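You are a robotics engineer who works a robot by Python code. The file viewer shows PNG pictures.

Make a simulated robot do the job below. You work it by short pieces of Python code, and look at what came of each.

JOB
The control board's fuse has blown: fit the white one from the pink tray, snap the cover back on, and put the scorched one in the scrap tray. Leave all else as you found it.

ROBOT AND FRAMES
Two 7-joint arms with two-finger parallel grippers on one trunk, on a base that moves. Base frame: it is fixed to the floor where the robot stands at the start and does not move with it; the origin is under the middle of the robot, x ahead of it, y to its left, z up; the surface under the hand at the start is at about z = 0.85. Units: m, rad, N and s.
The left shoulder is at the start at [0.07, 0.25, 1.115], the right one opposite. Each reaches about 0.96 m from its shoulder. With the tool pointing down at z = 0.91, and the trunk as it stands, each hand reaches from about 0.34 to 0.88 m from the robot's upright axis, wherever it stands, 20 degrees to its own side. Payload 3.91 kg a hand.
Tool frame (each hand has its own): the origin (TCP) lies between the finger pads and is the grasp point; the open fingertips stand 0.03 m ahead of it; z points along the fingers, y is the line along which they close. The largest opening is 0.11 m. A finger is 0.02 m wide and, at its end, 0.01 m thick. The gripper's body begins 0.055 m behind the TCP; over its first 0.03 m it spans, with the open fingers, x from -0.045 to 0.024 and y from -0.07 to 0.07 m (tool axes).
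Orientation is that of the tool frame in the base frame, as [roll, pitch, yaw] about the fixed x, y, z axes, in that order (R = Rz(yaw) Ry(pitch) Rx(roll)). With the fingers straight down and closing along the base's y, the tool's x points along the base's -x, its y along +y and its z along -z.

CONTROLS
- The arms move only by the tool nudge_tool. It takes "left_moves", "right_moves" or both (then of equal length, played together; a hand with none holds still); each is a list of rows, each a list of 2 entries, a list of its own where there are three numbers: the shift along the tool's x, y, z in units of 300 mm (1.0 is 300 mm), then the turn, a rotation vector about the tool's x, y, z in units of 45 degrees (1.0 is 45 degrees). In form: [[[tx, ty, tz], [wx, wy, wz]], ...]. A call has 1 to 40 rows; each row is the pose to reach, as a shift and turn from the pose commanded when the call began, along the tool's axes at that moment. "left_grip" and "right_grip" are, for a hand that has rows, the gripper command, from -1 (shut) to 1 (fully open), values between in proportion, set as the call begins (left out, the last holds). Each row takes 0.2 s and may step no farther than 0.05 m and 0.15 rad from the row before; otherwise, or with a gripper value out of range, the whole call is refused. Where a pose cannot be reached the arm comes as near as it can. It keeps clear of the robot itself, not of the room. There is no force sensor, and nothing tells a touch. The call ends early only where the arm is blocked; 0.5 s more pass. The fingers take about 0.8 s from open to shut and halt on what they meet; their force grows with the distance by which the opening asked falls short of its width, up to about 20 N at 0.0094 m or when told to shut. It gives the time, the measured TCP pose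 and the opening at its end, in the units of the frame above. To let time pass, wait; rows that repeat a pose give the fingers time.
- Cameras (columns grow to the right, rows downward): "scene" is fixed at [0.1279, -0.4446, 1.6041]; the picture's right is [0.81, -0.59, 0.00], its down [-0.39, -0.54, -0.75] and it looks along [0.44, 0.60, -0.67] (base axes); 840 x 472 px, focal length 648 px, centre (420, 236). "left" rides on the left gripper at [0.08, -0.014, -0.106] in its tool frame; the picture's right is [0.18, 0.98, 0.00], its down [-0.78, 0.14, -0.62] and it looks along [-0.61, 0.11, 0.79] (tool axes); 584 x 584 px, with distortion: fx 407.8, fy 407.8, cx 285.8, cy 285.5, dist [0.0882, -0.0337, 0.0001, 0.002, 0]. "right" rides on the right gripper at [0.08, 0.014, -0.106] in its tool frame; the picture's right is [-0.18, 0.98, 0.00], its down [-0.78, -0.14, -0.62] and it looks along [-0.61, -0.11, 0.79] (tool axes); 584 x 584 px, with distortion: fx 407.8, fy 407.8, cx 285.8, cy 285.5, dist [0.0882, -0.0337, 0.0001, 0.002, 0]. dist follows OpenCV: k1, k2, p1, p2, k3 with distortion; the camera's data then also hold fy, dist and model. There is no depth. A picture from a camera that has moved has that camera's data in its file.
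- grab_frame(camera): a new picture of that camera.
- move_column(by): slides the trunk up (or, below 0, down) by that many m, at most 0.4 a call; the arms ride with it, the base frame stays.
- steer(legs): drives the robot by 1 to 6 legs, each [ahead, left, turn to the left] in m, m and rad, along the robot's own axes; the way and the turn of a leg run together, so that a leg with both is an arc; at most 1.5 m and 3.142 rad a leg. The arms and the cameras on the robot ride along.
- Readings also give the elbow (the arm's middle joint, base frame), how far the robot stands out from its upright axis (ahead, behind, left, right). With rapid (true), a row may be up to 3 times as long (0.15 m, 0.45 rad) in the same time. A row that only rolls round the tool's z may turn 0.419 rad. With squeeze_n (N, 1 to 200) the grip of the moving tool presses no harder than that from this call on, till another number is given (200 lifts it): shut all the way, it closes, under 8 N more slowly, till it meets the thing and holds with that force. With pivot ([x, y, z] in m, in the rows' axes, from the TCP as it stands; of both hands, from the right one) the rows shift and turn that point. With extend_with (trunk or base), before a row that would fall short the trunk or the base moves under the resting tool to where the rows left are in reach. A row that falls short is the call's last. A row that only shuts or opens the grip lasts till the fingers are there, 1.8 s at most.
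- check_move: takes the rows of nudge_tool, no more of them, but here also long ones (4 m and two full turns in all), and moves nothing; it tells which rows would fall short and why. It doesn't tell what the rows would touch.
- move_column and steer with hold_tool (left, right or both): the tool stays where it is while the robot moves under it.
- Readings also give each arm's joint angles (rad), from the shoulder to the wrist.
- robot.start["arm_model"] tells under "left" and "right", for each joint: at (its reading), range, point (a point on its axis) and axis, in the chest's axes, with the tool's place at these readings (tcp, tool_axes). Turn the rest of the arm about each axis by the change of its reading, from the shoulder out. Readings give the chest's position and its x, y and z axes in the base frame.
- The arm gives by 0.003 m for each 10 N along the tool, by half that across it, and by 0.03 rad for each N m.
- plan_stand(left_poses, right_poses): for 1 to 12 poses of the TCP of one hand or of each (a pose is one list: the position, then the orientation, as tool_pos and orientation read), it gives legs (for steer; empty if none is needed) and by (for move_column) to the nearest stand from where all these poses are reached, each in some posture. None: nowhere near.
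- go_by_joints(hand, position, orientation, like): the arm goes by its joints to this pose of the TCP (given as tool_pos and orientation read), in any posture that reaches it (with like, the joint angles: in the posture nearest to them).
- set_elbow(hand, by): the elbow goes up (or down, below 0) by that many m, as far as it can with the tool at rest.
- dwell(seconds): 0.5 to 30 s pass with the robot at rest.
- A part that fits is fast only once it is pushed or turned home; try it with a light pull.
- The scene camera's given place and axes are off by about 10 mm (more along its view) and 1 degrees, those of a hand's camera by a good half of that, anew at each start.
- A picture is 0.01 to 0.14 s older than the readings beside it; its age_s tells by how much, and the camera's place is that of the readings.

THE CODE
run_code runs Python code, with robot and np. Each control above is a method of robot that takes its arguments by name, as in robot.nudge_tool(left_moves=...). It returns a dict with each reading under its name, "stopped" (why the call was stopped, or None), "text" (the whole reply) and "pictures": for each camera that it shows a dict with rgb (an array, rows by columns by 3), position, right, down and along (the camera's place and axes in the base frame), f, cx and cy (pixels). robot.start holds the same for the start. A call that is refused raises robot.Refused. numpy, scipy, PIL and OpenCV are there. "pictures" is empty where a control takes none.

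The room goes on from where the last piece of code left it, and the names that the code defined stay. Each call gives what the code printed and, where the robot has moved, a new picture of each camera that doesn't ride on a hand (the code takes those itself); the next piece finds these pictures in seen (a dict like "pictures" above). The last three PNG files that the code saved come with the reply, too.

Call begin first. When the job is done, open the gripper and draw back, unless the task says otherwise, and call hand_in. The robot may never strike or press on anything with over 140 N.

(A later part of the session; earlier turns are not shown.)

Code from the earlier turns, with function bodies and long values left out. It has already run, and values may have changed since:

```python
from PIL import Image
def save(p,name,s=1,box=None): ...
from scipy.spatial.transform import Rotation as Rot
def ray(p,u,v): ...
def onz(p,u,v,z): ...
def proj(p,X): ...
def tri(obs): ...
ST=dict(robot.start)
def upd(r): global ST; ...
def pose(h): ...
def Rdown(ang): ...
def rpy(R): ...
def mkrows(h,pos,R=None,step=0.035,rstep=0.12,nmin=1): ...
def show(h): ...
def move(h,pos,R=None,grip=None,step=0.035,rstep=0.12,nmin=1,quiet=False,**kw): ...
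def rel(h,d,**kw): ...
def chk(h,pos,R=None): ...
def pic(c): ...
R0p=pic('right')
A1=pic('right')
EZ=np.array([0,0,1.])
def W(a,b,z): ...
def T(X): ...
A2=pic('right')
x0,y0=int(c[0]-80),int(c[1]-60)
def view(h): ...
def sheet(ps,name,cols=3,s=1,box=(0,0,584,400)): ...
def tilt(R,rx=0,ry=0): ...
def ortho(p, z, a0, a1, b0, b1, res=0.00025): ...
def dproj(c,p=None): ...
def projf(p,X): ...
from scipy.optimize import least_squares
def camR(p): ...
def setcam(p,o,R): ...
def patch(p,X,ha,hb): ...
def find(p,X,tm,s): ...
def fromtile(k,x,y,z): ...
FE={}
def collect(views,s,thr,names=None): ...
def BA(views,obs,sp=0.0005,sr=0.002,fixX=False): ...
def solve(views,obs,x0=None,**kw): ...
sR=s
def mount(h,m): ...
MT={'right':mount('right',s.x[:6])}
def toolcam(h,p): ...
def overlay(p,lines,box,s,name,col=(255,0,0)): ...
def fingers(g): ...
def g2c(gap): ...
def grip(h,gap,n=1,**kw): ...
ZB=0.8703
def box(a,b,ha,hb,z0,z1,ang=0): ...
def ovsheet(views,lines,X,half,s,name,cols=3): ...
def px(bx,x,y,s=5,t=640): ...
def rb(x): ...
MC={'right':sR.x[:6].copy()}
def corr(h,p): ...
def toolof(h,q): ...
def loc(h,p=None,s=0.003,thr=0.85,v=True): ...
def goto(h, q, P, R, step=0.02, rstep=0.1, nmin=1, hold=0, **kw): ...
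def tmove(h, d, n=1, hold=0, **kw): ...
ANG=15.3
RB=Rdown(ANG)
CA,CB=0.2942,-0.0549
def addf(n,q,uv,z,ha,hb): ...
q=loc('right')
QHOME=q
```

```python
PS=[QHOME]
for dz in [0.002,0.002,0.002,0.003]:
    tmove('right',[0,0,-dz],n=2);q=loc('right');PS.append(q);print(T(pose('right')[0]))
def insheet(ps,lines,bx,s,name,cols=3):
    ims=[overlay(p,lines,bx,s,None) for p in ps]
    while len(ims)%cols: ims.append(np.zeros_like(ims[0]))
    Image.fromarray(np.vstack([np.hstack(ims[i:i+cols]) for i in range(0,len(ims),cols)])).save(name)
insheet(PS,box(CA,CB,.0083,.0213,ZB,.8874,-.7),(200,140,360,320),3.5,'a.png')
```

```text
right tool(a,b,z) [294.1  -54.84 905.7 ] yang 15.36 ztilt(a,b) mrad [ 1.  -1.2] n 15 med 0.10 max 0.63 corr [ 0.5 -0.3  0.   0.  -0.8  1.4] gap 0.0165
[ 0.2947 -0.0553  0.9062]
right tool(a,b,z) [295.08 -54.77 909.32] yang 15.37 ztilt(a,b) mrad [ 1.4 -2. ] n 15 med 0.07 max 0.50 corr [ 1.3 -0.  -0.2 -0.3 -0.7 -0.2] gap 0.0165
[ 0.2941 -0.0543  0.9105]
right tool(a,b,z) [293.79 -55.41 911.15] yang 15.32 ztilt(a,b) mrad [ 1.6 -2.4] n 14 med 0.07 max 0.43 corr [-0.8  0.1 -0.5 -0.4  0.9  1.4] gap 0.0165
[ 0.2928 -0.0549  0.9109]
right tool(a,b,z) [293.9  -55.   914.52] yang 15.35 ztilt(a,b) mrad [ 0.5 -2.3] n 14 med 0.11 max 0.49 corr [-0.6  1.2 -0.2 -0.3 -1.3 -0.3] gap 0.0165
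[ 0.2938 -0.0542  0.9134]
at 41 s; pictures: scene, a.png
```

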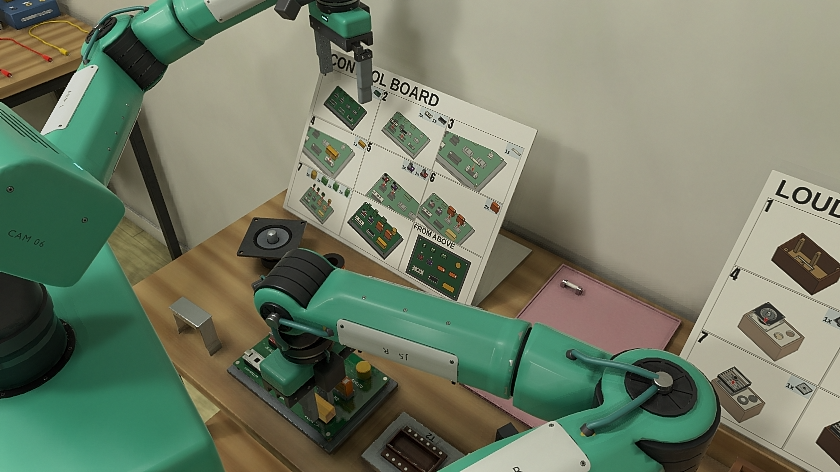

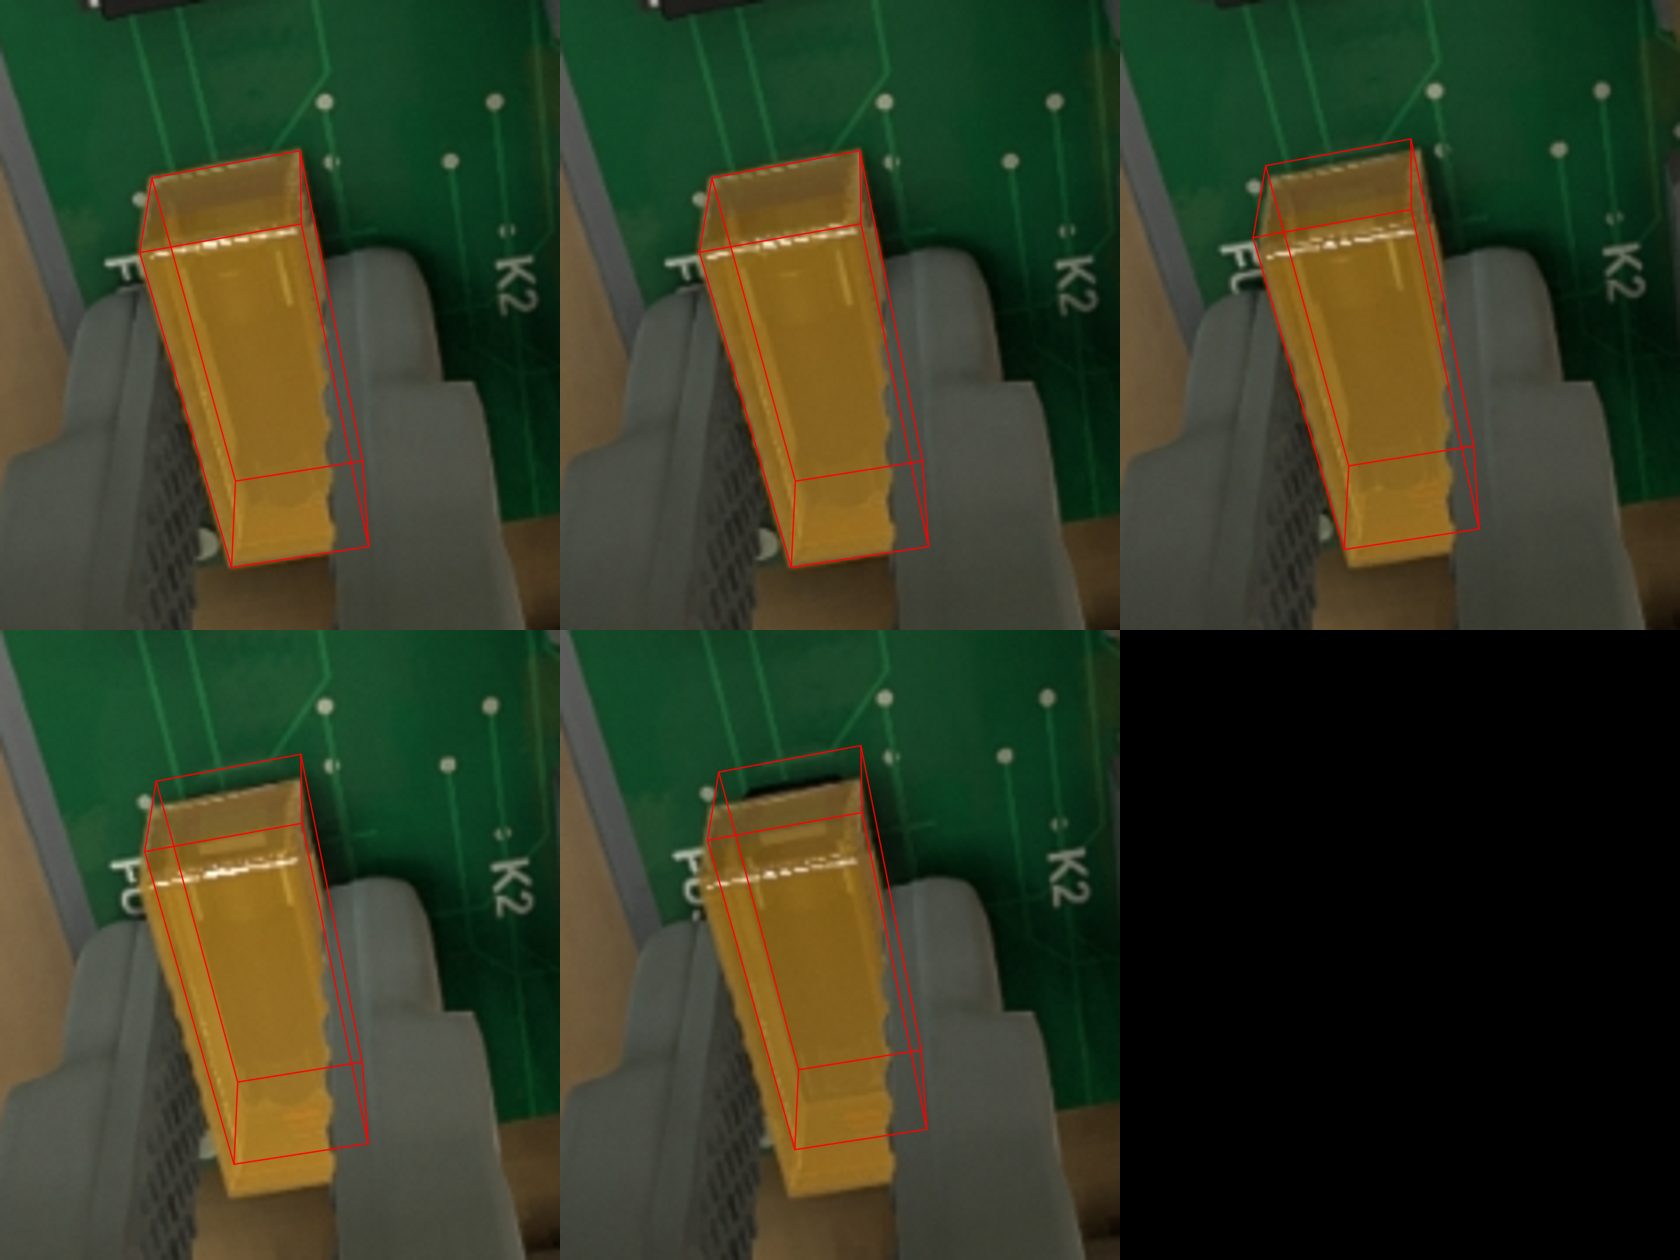

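```python
goto('right',q,W(CA,CB,0.93),RB,nmin=3);q=loc('right');QC0=q
goto('right',q,W(CA+0.01,CB,0.98),RB);q=loc('right')
move('right',W(0.45,-0.2,0.99),RB)
C1=corr('right',view('right'))
move('right',W(0.53,-0.26,0.97),RB)
C2=corr('right',view('right'))
move('right',W(0.53,-0.26,0.92),RB)
C3=corr('right',view('right'))
sheet([QC0,C1,C2,C3],'a.png',cols=2,s=1.5)
```

```text
right tool(a,b,z) [293.64 -54.1  930.05] yang 15.34 ztilt(a,b) mrad [ 0.5 -1.9] n 14 med 0.07 max 0.28 corr [ 0.1  0.2 -1.2 -0.3 -0.6 -0.5] gap 0.0166
right tool(a,b,z) [303.53 -56.63 979.83] yang 15.31 ztilt(a,b) mrad [-0.   7.5] n 16 med 0.09 max 0.34 corr [ 0.5  0.4  0.6  1.4 -0.4  0.9] gap 0.0165
right pos [ 0.4894 -0.066   0.9914] yang 15.25 z [ 0.0018 -0.0005 -1.    ] gap 0.0165 j [1.646, 0.518, -1.454, 1.974, -1.456, 1.686, -0.374] stopped None
right pos [ 0.5813 -0.1055  0.969 ] yang 15.25 z [ 0.0018 -0.0005 -1.    ] gap 0.0165 j [1.616, 0.548, -1.492, 1.738, -1.522, 1.662, -0.646] stopped None
right pos [ 0.5811 -0.1025  0.9189] yang 15.25 z [ 0.0043 -0.0019 -1.    ] gap 0.0165 j [1.546, 0.546, -1.531, 1.745, -1.593, 1.599, -0.641] stopped None
at 47 s; pictures: scene, a.png
```

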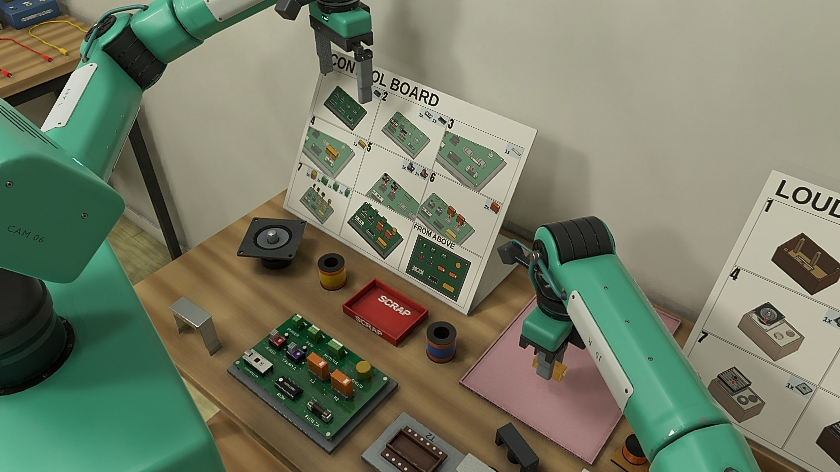

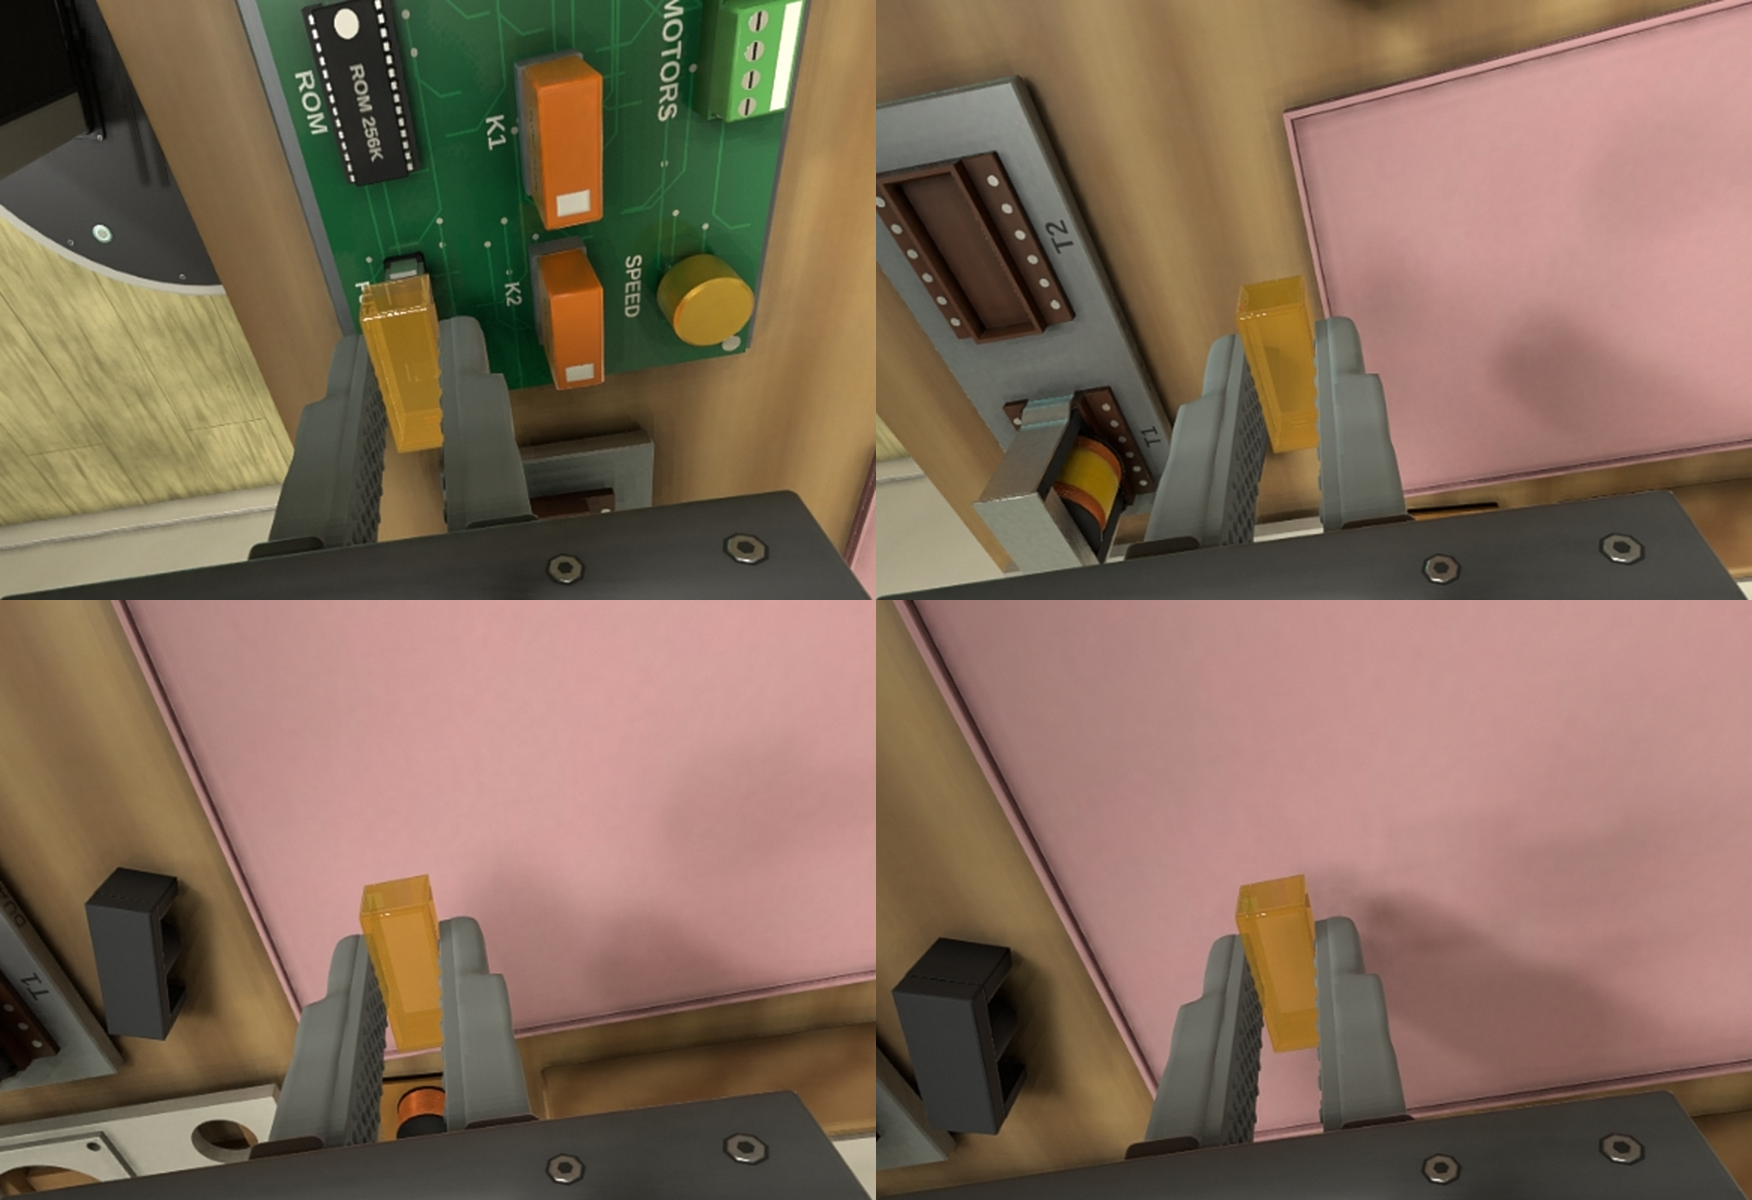

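```python
for z in [0.85,0.855,0.86,0.865]:
    print(z,[np.round(T(onz(p,(u+.5)/1.5-.5,(v+.5)/1.5-.5,z))[:2]*1000,1).tolist() for p,u,v in [(C1,408,112),(C1,454,316),(C2,113,0),(C2,297,416),(C3,19,0),(C3,274,498)]])
A1c,A2c=corr('right',A1),corr('right',A2)
for nm,u1,v1,u2,v2 in [('sl',118,153,357,333),('sl2',183,145,420,325),('sr',405,102,660,283),('sr2',462,95,724,272),('capl',174,250,410,438),('capr',450,206,708,388)]:
    X,e=tri([(A1c,*px((320,235),u1,v1,8,9999)),(A2c,*px((x0,y0),u2,v2,6,9999))]);print(nm,T(X),e)
X,e=tri([(A1c,614/1.5,438/1.5),(A2c,622/1.5,452/1.5),(corr('right',R0p|{}),781/1.5,347/1.5)]);print(T(X),e)
move('right',W(0.53,-0.26,0.90),RB)
C4=corr('right',view('right'));save(C4,'a.png',3,(120,60,440,380));print(T(toolof('right',C4)[0]))
```

```text
0.85 [[457.5, -162.8], [459.8, -248.0], [456.2, -175.4], [457.3, -334.3], [455.5, -167.8], [454.7, -335.1]]
0.855 [[457.8, -161.8], [460.1, -245.3], [458.3, -175.4], [459.4, -330.9], [458.1, -168.0], [457.3, -330.6]]
0.86 [[458.1, -160.9], [460.3, -242.7], [460.3, -175.4], [461.4, -327.4], [460.7, -168.1], [460.0, -326.1]]
0.865 [[458.4, -159.9], [460.6, -240.0], [462.3, -175.4], [463.4, -324.0], [463.3, -168.2], [462.6, -321.6]]
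sl [ 0.7132 -0.2153  0.8476] [0.14, 0.14]
sl2 [ 0.709  -0.2094  0.8543] [0.22, 0.22]
sr [ 0.7156 -0.1872  0.8436] [0.29, 0.29]
sr2 [ 0.7176 -0.1812  0.8408] [0.06, 0.06]
capl [ 0.7158 -0.2117  0.8614] [0.21, 0.21]
capr [ 0.7183 -0.1855  0.8578] [0.02, 0.02]
[ 0.7752 -0.1557  0.8353] [0.48, 0.3, 0.18]
right pos [ 0.5793 -0.1042  0.9012] yang 15.25 z [-0.0048  0.0039 -1.    ] gap 0.0165 j [1.52, 0.55, -1.541, 1.742, -1.611, 1.578, -0.648] stopped None
[ 0.5295 -0.2625  0.9009]
at 47 s; pictures: scene, a.png
```

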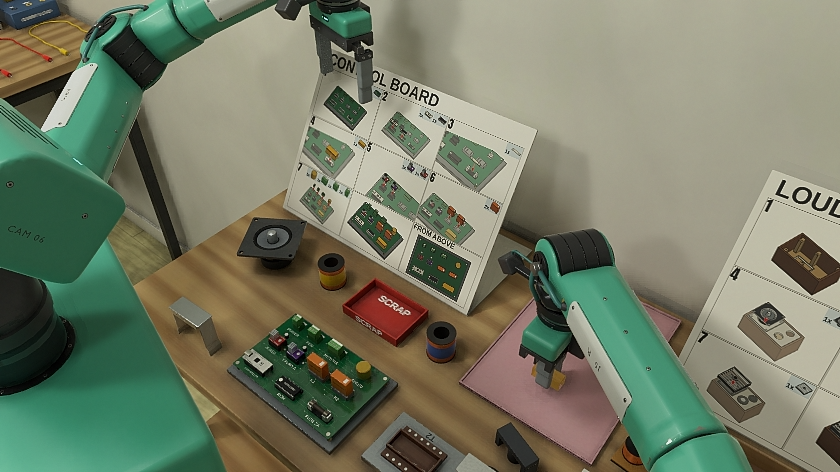

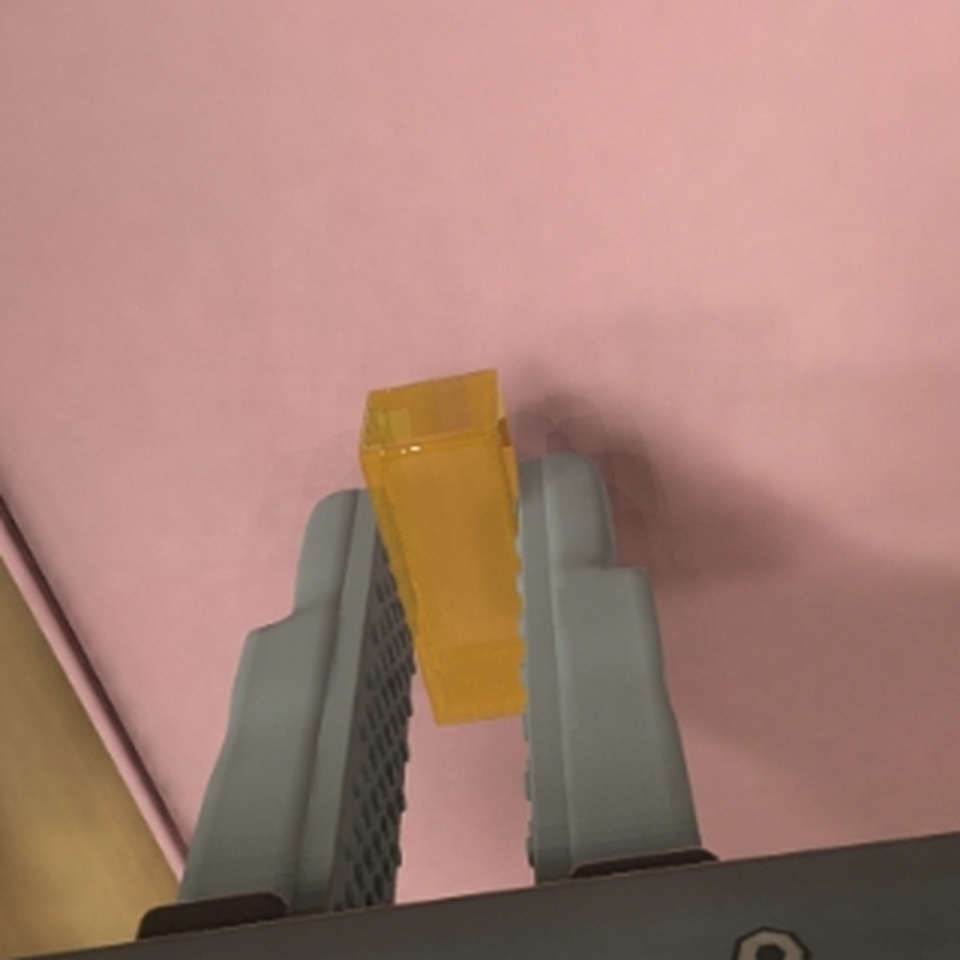

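```python
def both(h):
    p=corr(h,view(h));P,R=toolof(h,p);p['P'],p['R']=P,R
    print('cam',np.round(T(P)*1000,1),'read',np.round(T(p['tp'])*1000,1),'tilt',np.round(T(R[:,2])[:2]*1000,1),'gap',p['gap']);return p
PS=[];tot=0
for dz in [0.007,0.002,0.002,0.002,0.002]:
    tmove('right',[0,0,dz],n=2);tot+=dz;print(round(901-tot*1000,1),end=' ');PS.append(both('right'))
insheet(PS,[],(200,140,360,320),3.5,'a.png')
```

```text
894.0 cam [ 530.4 -261.4  894. ] read [ 528.3 -260.1  894.3] tilt [-1.4  4.1] gap 0.0165
892.0 cam [ 528.9 -261.7  893.7] read [ 528.5 -261.7  892.7] tilt [-1.8  2.9] gap 0.0165
890.0 cam [ 530.1 -260.6  890. ] read [ 528.9 -259.1  890.8] tilt [-1.8  4.6] gap 0.0165
888.0 cam [ 530.7 -261.7  887.5] read [ 529.6 -260.3  887.4] tilt [-3.   3.3] gap 0.0165
886.0 cam [ 528.3 -261.6  886.5] read [ 529.2 -260.   887. ] tilt [-2.6  1.1] gap 0.0165
at 51 s; pictures: scene, a.png
```

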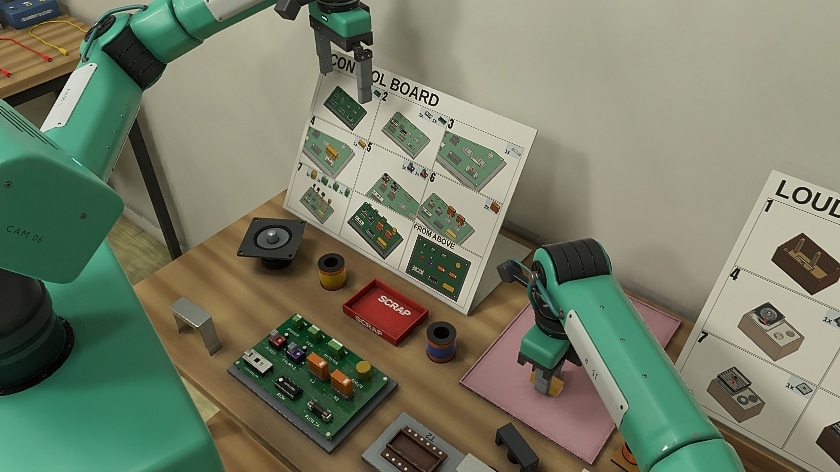

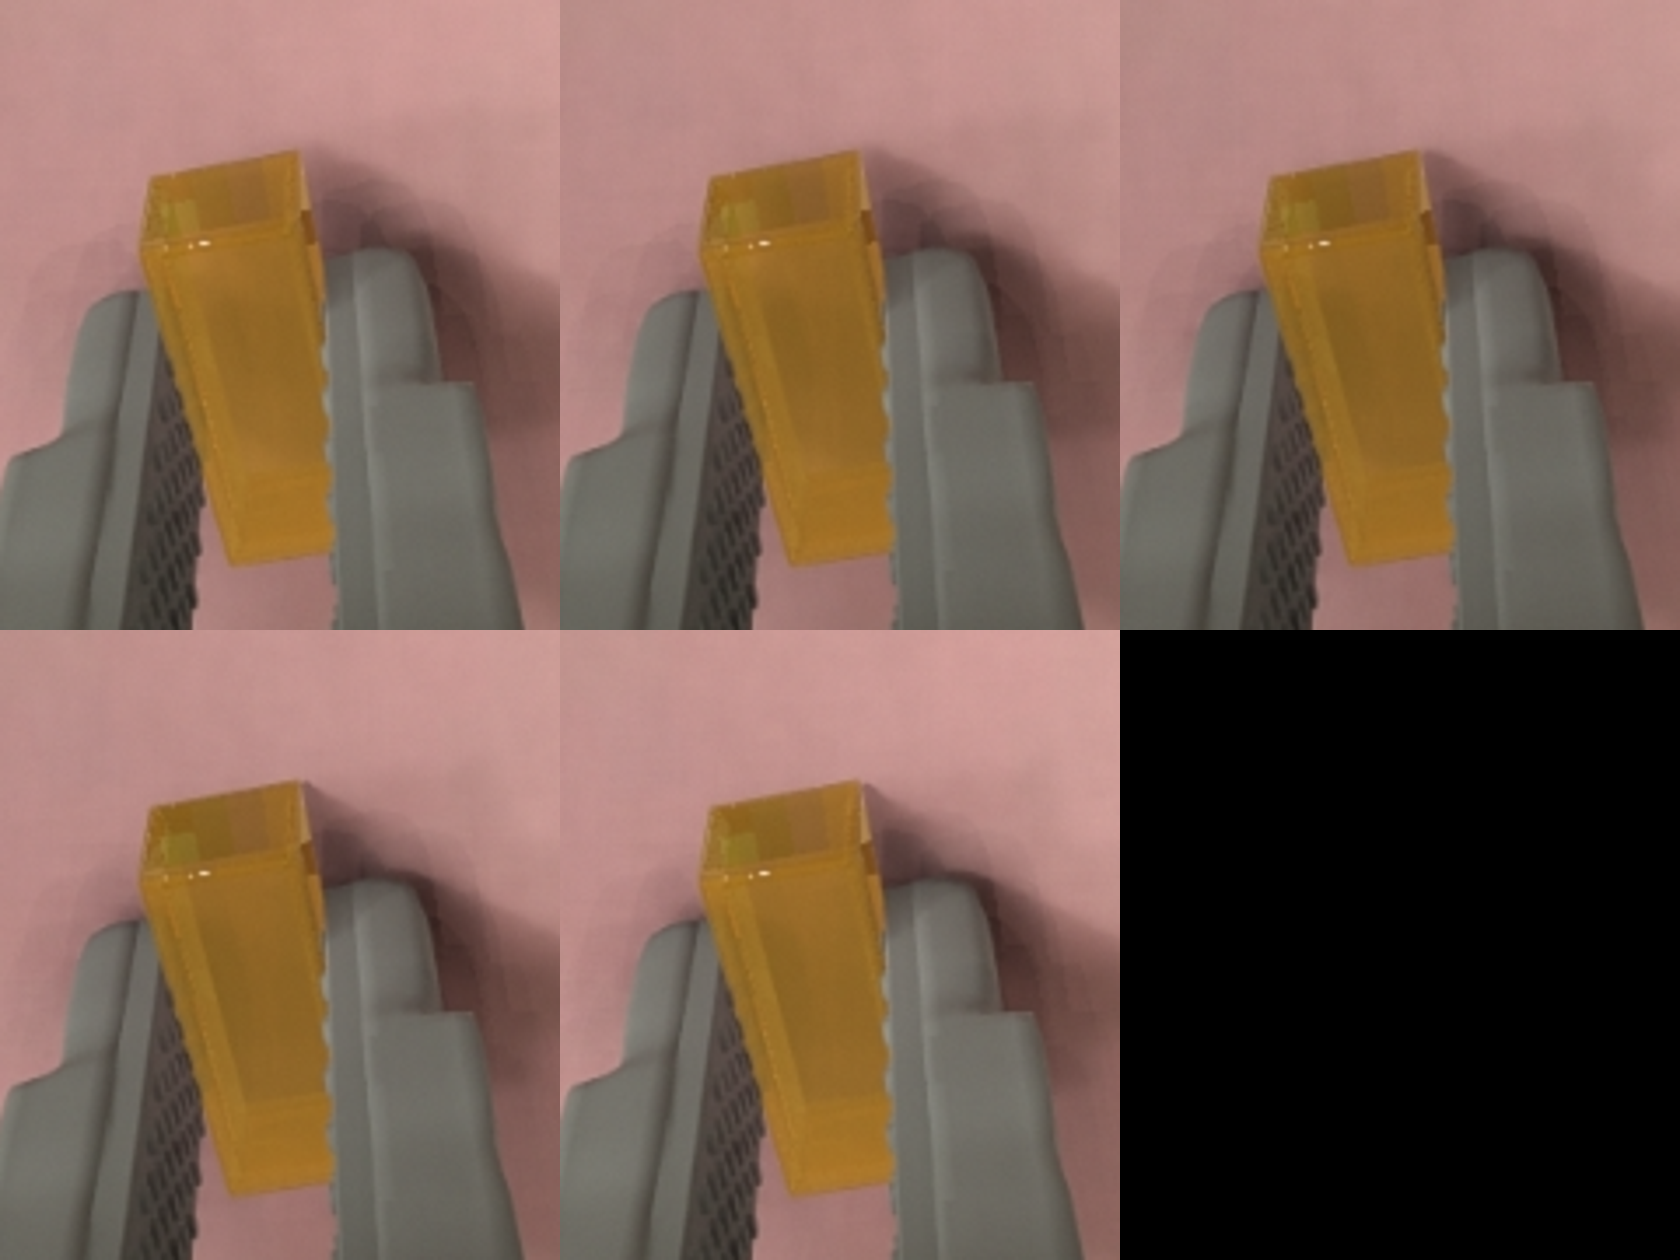

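```python
tmove('right',[0,0,0.0015],n=2);PD=both('right')
tmove('right',[0,0,-0.001],n=1);PD2=both('right')
grip('right',0.028);PO=both('right')
tmove('right',[0,0,-0.025],n=3);PU=both('right')
insheet([PS[-1],PD,PD2,PO,PU],[],(200,110,360,320),3,'a.png')
```

```text
cam [ 528.4 -261.6  886.5] read [ 529.2 -260.   886.9] tilt [-2.1 -0.2] gap 0.0165
cam [ 528.4 -261.6  886.5] read [ 529.2 -260.   886.9] tilt [-2.6 -0. ] gap 0.0165
gap 0.0283 None
cam [ 530.1 -260.4  884.8] read [ 530.  -261.5  884.8] tilt [-4.7 -0.3] gap 0.0283
cam [ 530.4 -260.1  911.2] read [ 529.8 -259.1  911. ] tilt [-4.4 -0.6] gap 0.0283
at 54 s; pictures: scene, a.png
```

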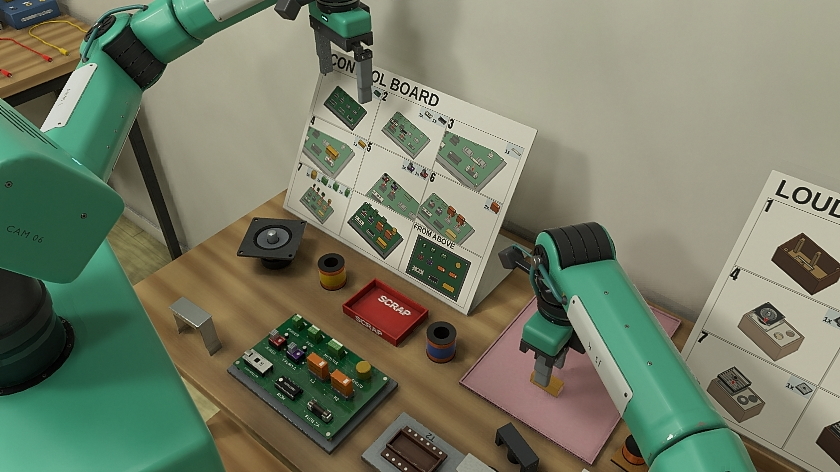

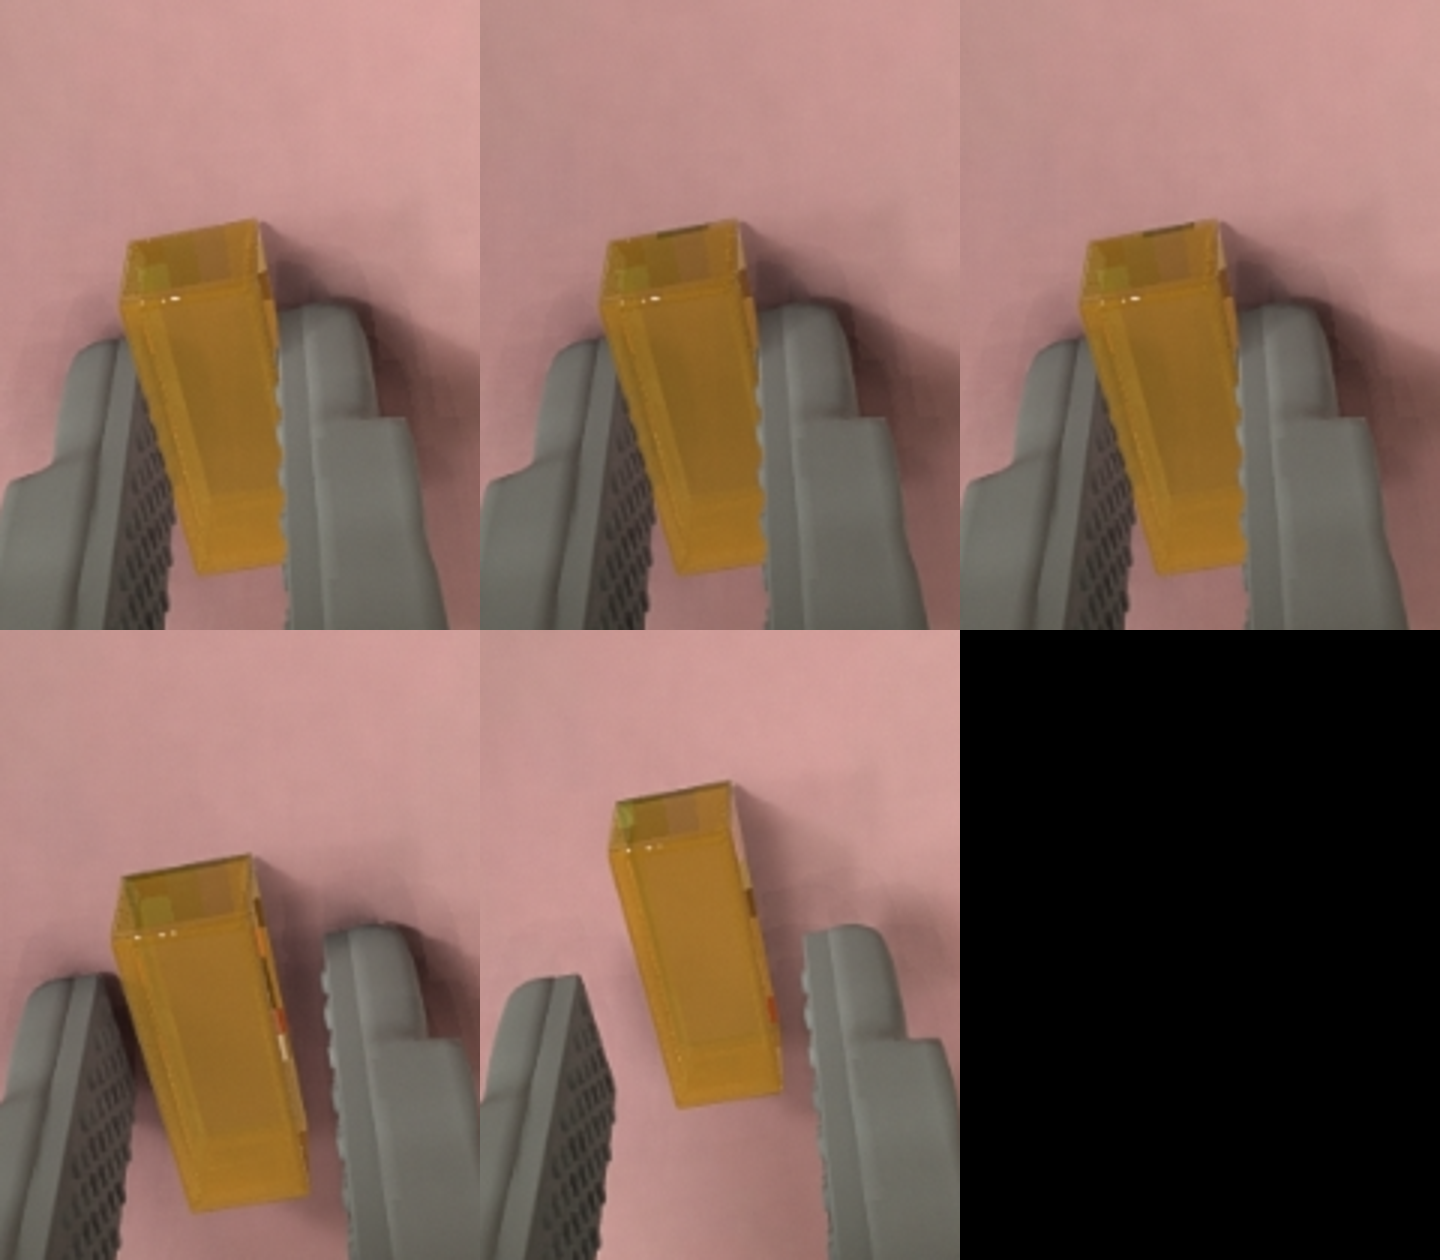

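```python
move('right',W(0.53,-0.26,0.99),RB)
move('right',W(0.30,-0.06,0.99),RB,grip=g2c(0.07))
HV=[]
for (a,b,z,R) in [(0.294,-0.062,0.94,RB),(0.30,-0.08,0.94,tilt(RB,0,22)),(0.29,-0.06,0.945,Rdown(60)),(0.28,-0.052,0.94,Rdown(105.3)),(0.30,-0.055,0.945,Rdown(-35)),(0.30,-0.055,0.945,Rdown(-74.7))]:
    move('right',W(a,b,z),R,quiet=True);HV.append(loc('right'))
ovsheet(HV,[],W(CA,CB,.878),64,5,'a.png')
```

```text
right pos [ 0.5808 -0.1065  0.99  ] yang 15.37 z [-0.0001  0.0062 -1.    ] gap 0.0283 j [1.648, 0.548, -1.477, 1.728, -1.485, 1.686, -0.649] stopped None
right pos [0.3052 0.0255 0.989 ] yang 15.25 z [ 0.0018 -0.0005 -1.    ] gap 0.0694 j [1.71, 0.199, -1.436, 2.26, -1.367, 1.609, 0.237] stopped None
right tool(a,b,z) [293.24 -61.55 939.03] yang 15.38 ztilt(a,b) mrad [0.3 1.4] n 16 med 0.09 max 0.23 corr [ 0.1  0.1 -0.4 -0.2  0.6  0.5] gap 0.0694
right tool(a,b,z) [298.68 -82.98 941.22] yang 15.46 ztilt(a,b) mrad [  5.9 371.3] n 15 med 0.06 max 0.30 corr [-0.4 -1.4  0.5 -0.   0.1 -1.4] gap 0.0694
right tool(a,b,z) [293.02 -59.56 944.06] yang 59.76 ztilt(a,b) mrad [-4.4  0.6] n 17 med 0.09 max 0.33 corr [ 1.5 -0.4  1.   0.7 -1.  -0. ] gap 0.0694
right tool(a,b,z) [281.09 -51.05 939.82] yang 105.78 ztilt(a,b) mrad [-3.3  6.5] n 13 med 0.13 max 0.43 corr [ 0.6 -0.2  0.2  0.4 -0.4  2.1] gap 0.0694
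right tool(a,b,z) [299.46 -56.59 945.93] yang -35.17 ztilt(a,b) mrad [1.6 2.3] n 13 med 0.11 max 0.30 corr [ 0.4  0.3 -0.1 -0.2  0.1 -1.1] gap 0.0694
right tool(a,b,z) [299.73 -53.8  943.91] yang -74.78 ztilt(a,b) mrad [-4.  -2.1] n 6 med 0.14 max 0.17 corr [ 0.1  0.2  0.4 -0.4 -0.7 -1.5] gap 0.0694
(210, 127, 338, 255) (200, 130, 328, 258) (219, 130, 347, 258) (208, 166, 336, 294) (204, 142, 332, 270) (216, 145, 344, 273)
at 69 s; pictures: scene, a.png
```

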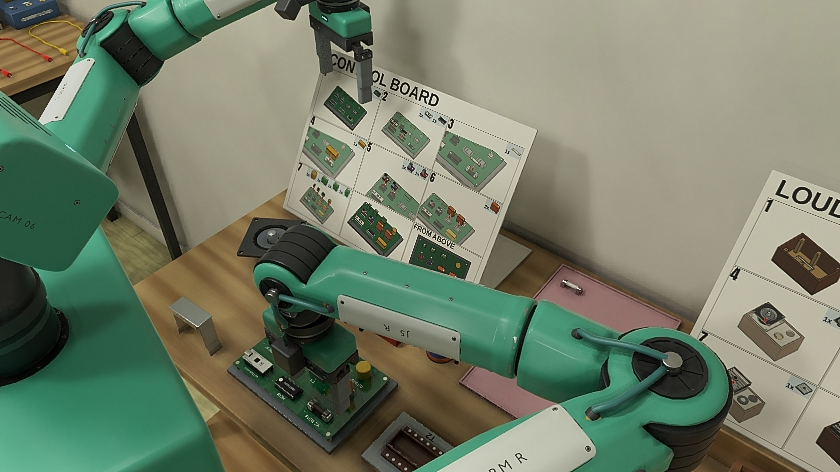

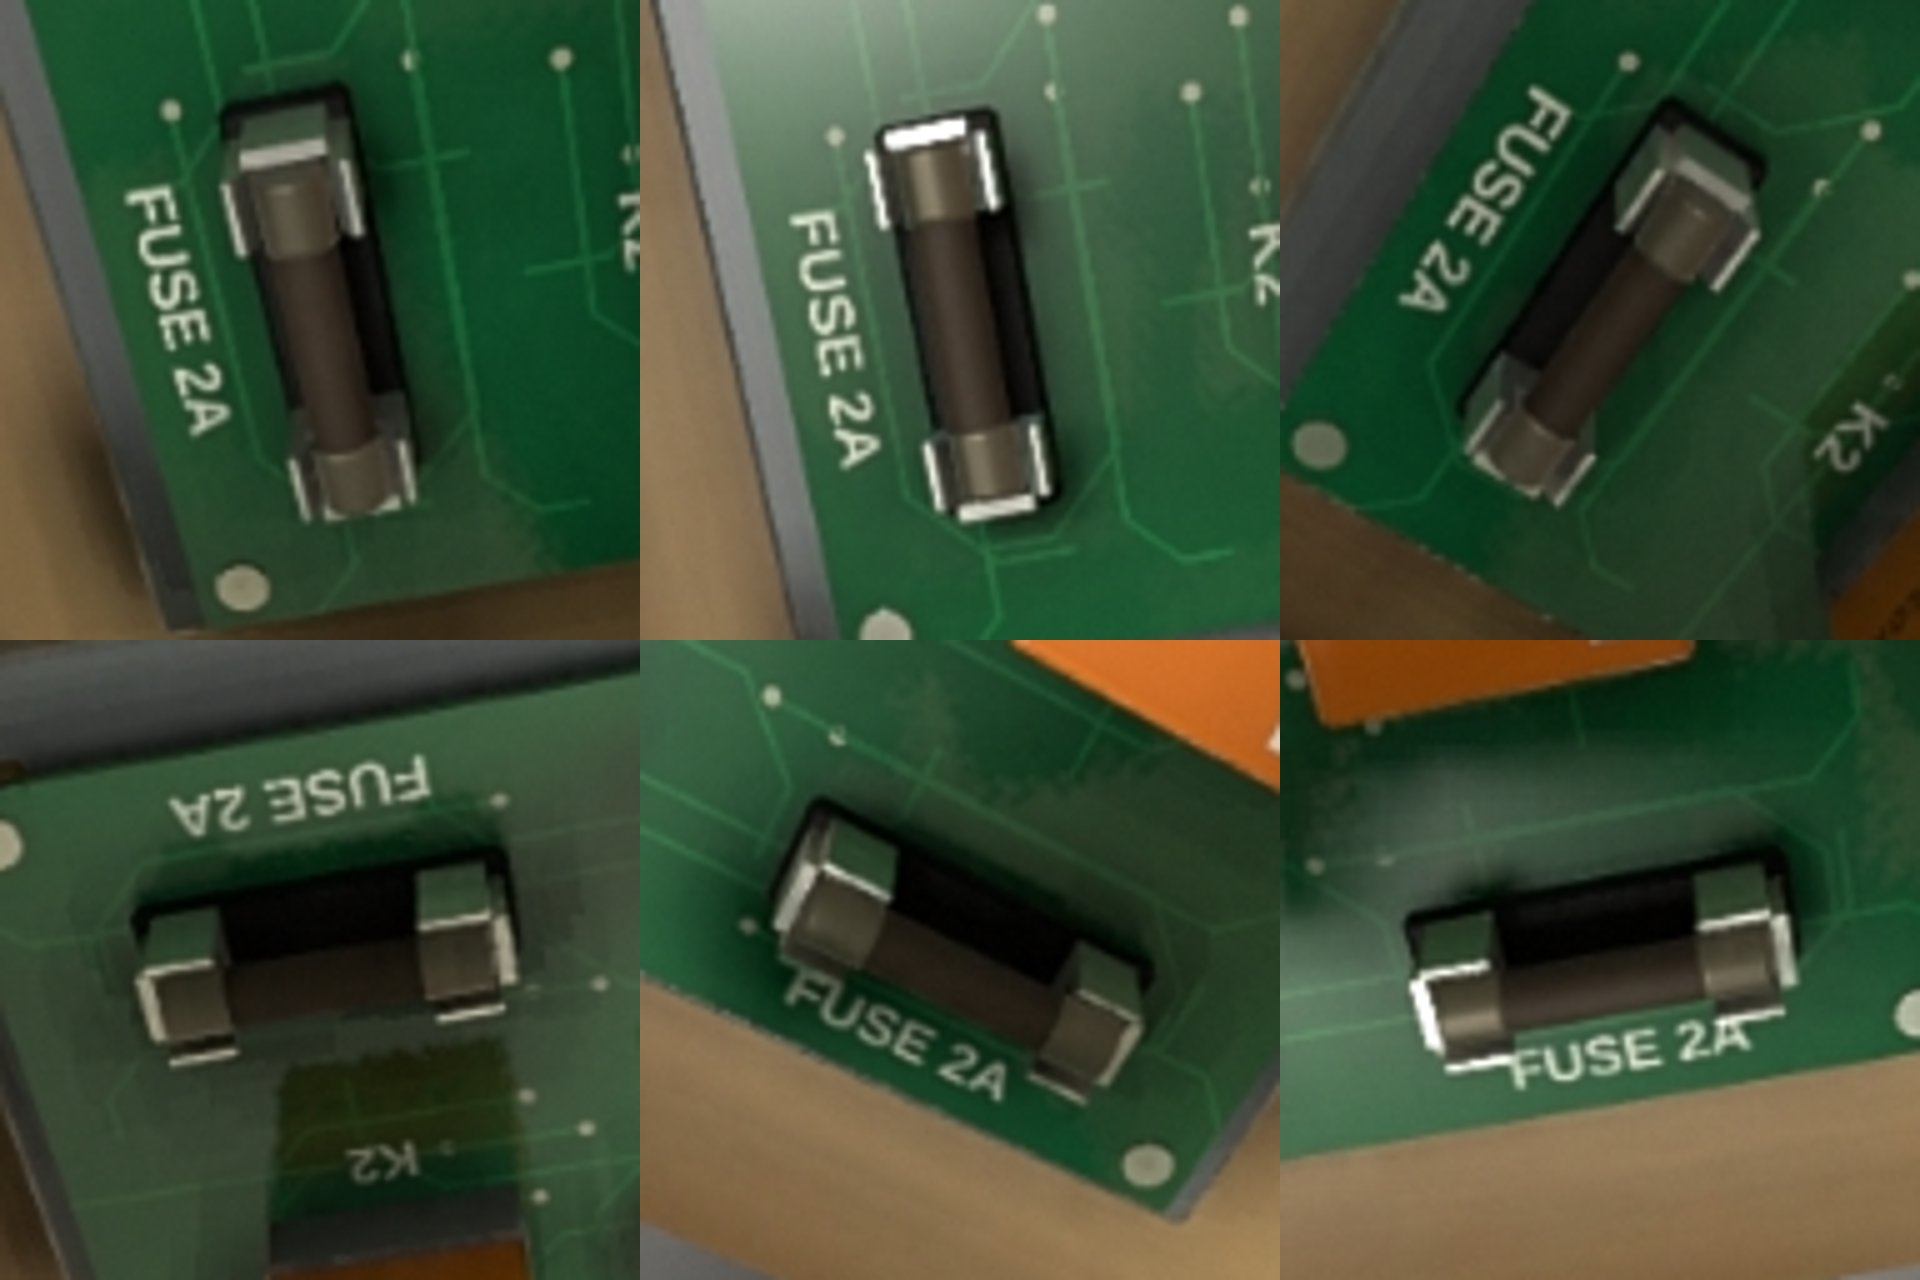

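```python
bx={0:(210,127),1:(200,130),2:(219,130),3:(208,166),4:(204,142),5:(216,145)}
PT={'+b-a out':[(1,870,153),(3,490,913),(5,1447,1069),(0,225,185)],'+b-a in':[(1,886,228),(3,423,928),(5,1515,1058),(0,243,256)],
'+b+a out':[(1,980,131),(3,504,1008),(5,1420,975),(0,344,161)],'+b+a in':[(1,995,209),(3,438,1019),(5,1490,963),(0,359,236)],
'-b-a in':[(1,927,444),(3,213,963),(5,1716,1021),(0,292,459)],'-b-a out':[(1,941,515),(3,148,975),(5,1784,1010),(0,308,521)],
'-b+a in':[(1,1032,418),(3,238,1050),(5,1700,923),(0,401,441)],'-b+a out':[(1,1045,494),(3,170,1062),(5,1768,910),(0,413,503)],
'stop+':[(1,926,133),(3,505,952),(5,1425,1015),(0,284,153)],'stop-':[(1,997,508),(3,150,1008),(5,1783,950)]}
for n,o in PT.items():
    X,e=tri([(HV[k],*px(bx[k],u,v)) for k,u,v in o]);print(n,np.round(T(X)*1000,2),e)
def circ(c,ax,r,n=25):
    ax=ax/np.linalg.norm(ax);u=np.cross(ax,EZ);u/=np.linalg.norm(u);w=np.cross(u,ax)
    return [c+r*(np.cos(t)*u+np.sin(t)*w) for t in np.linspace(0,2*np.pi,n)]
def fusem(c,ax,L=0.032,r=0.0032,cap=0.0062):
    return [circ(c+ax*s,ax,r) for s in(-L/2,-L/2+cap,L/2-cap,L/2)]
AX=RB[:,0]
ovsheet(HV,fusem(W(.2941,-.0549,.8795),AX),W(CA,CB,.878),64,5,'a.png')
move('right',W(0.30,-0.06,0.96),RB)
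```

```text
+b-a out [289.17 -38.35 883.1 ] [0.07, 0.22, 0.04, 0.18]
+b-a in [289.21 -44.87 883.26] [0.16, 0.33, 0.29, 0.07]
+b+a out [299.46 -38.47 883.15] [0.06, 0.03, 0.01, 0.04]
+b+a in [299.39 -45.12 883.12] [0.14, 0.18, 0.11, 0.03]
-b-a in [288.95 -64.77 883.21] [0.1, 0.1, 0.03, 0.06]
-b-a out [288.93 -71.33 883.41] [0.35, 0.33, 0.04, 0.05]
-b+a in [299.14 -64.8  882.94] [0.5, 0.08, 0.33, 0.25]
-b+a out [299.06 -71.55 883.  ] [0.02, 0.03, 0.13, 0.1]
stop+ [294.42 -37.51 881.41] [0.09, 0.03, 0.07, 0.08]
stop- [293.91 -72.27 881.05] [0.1, 0.09, 0.11]
(210, 127, 338, 255) (200, 130, 328, 258) (219, 130, 347, 258) (208, 166, 336, 294) (204, 142, 332, 270) (216, 145, 344, 273) right pos [0.3054 0.0261 0.9587] yang 15.37 z [ 0.0038  0.0073 -1.    ] gap 0.0694 j [1.614, 0.195, -1.499, 2.283, -1.496, 1.6, 0.25] stopped None
at 73 s; pictures: scene, a.png
```

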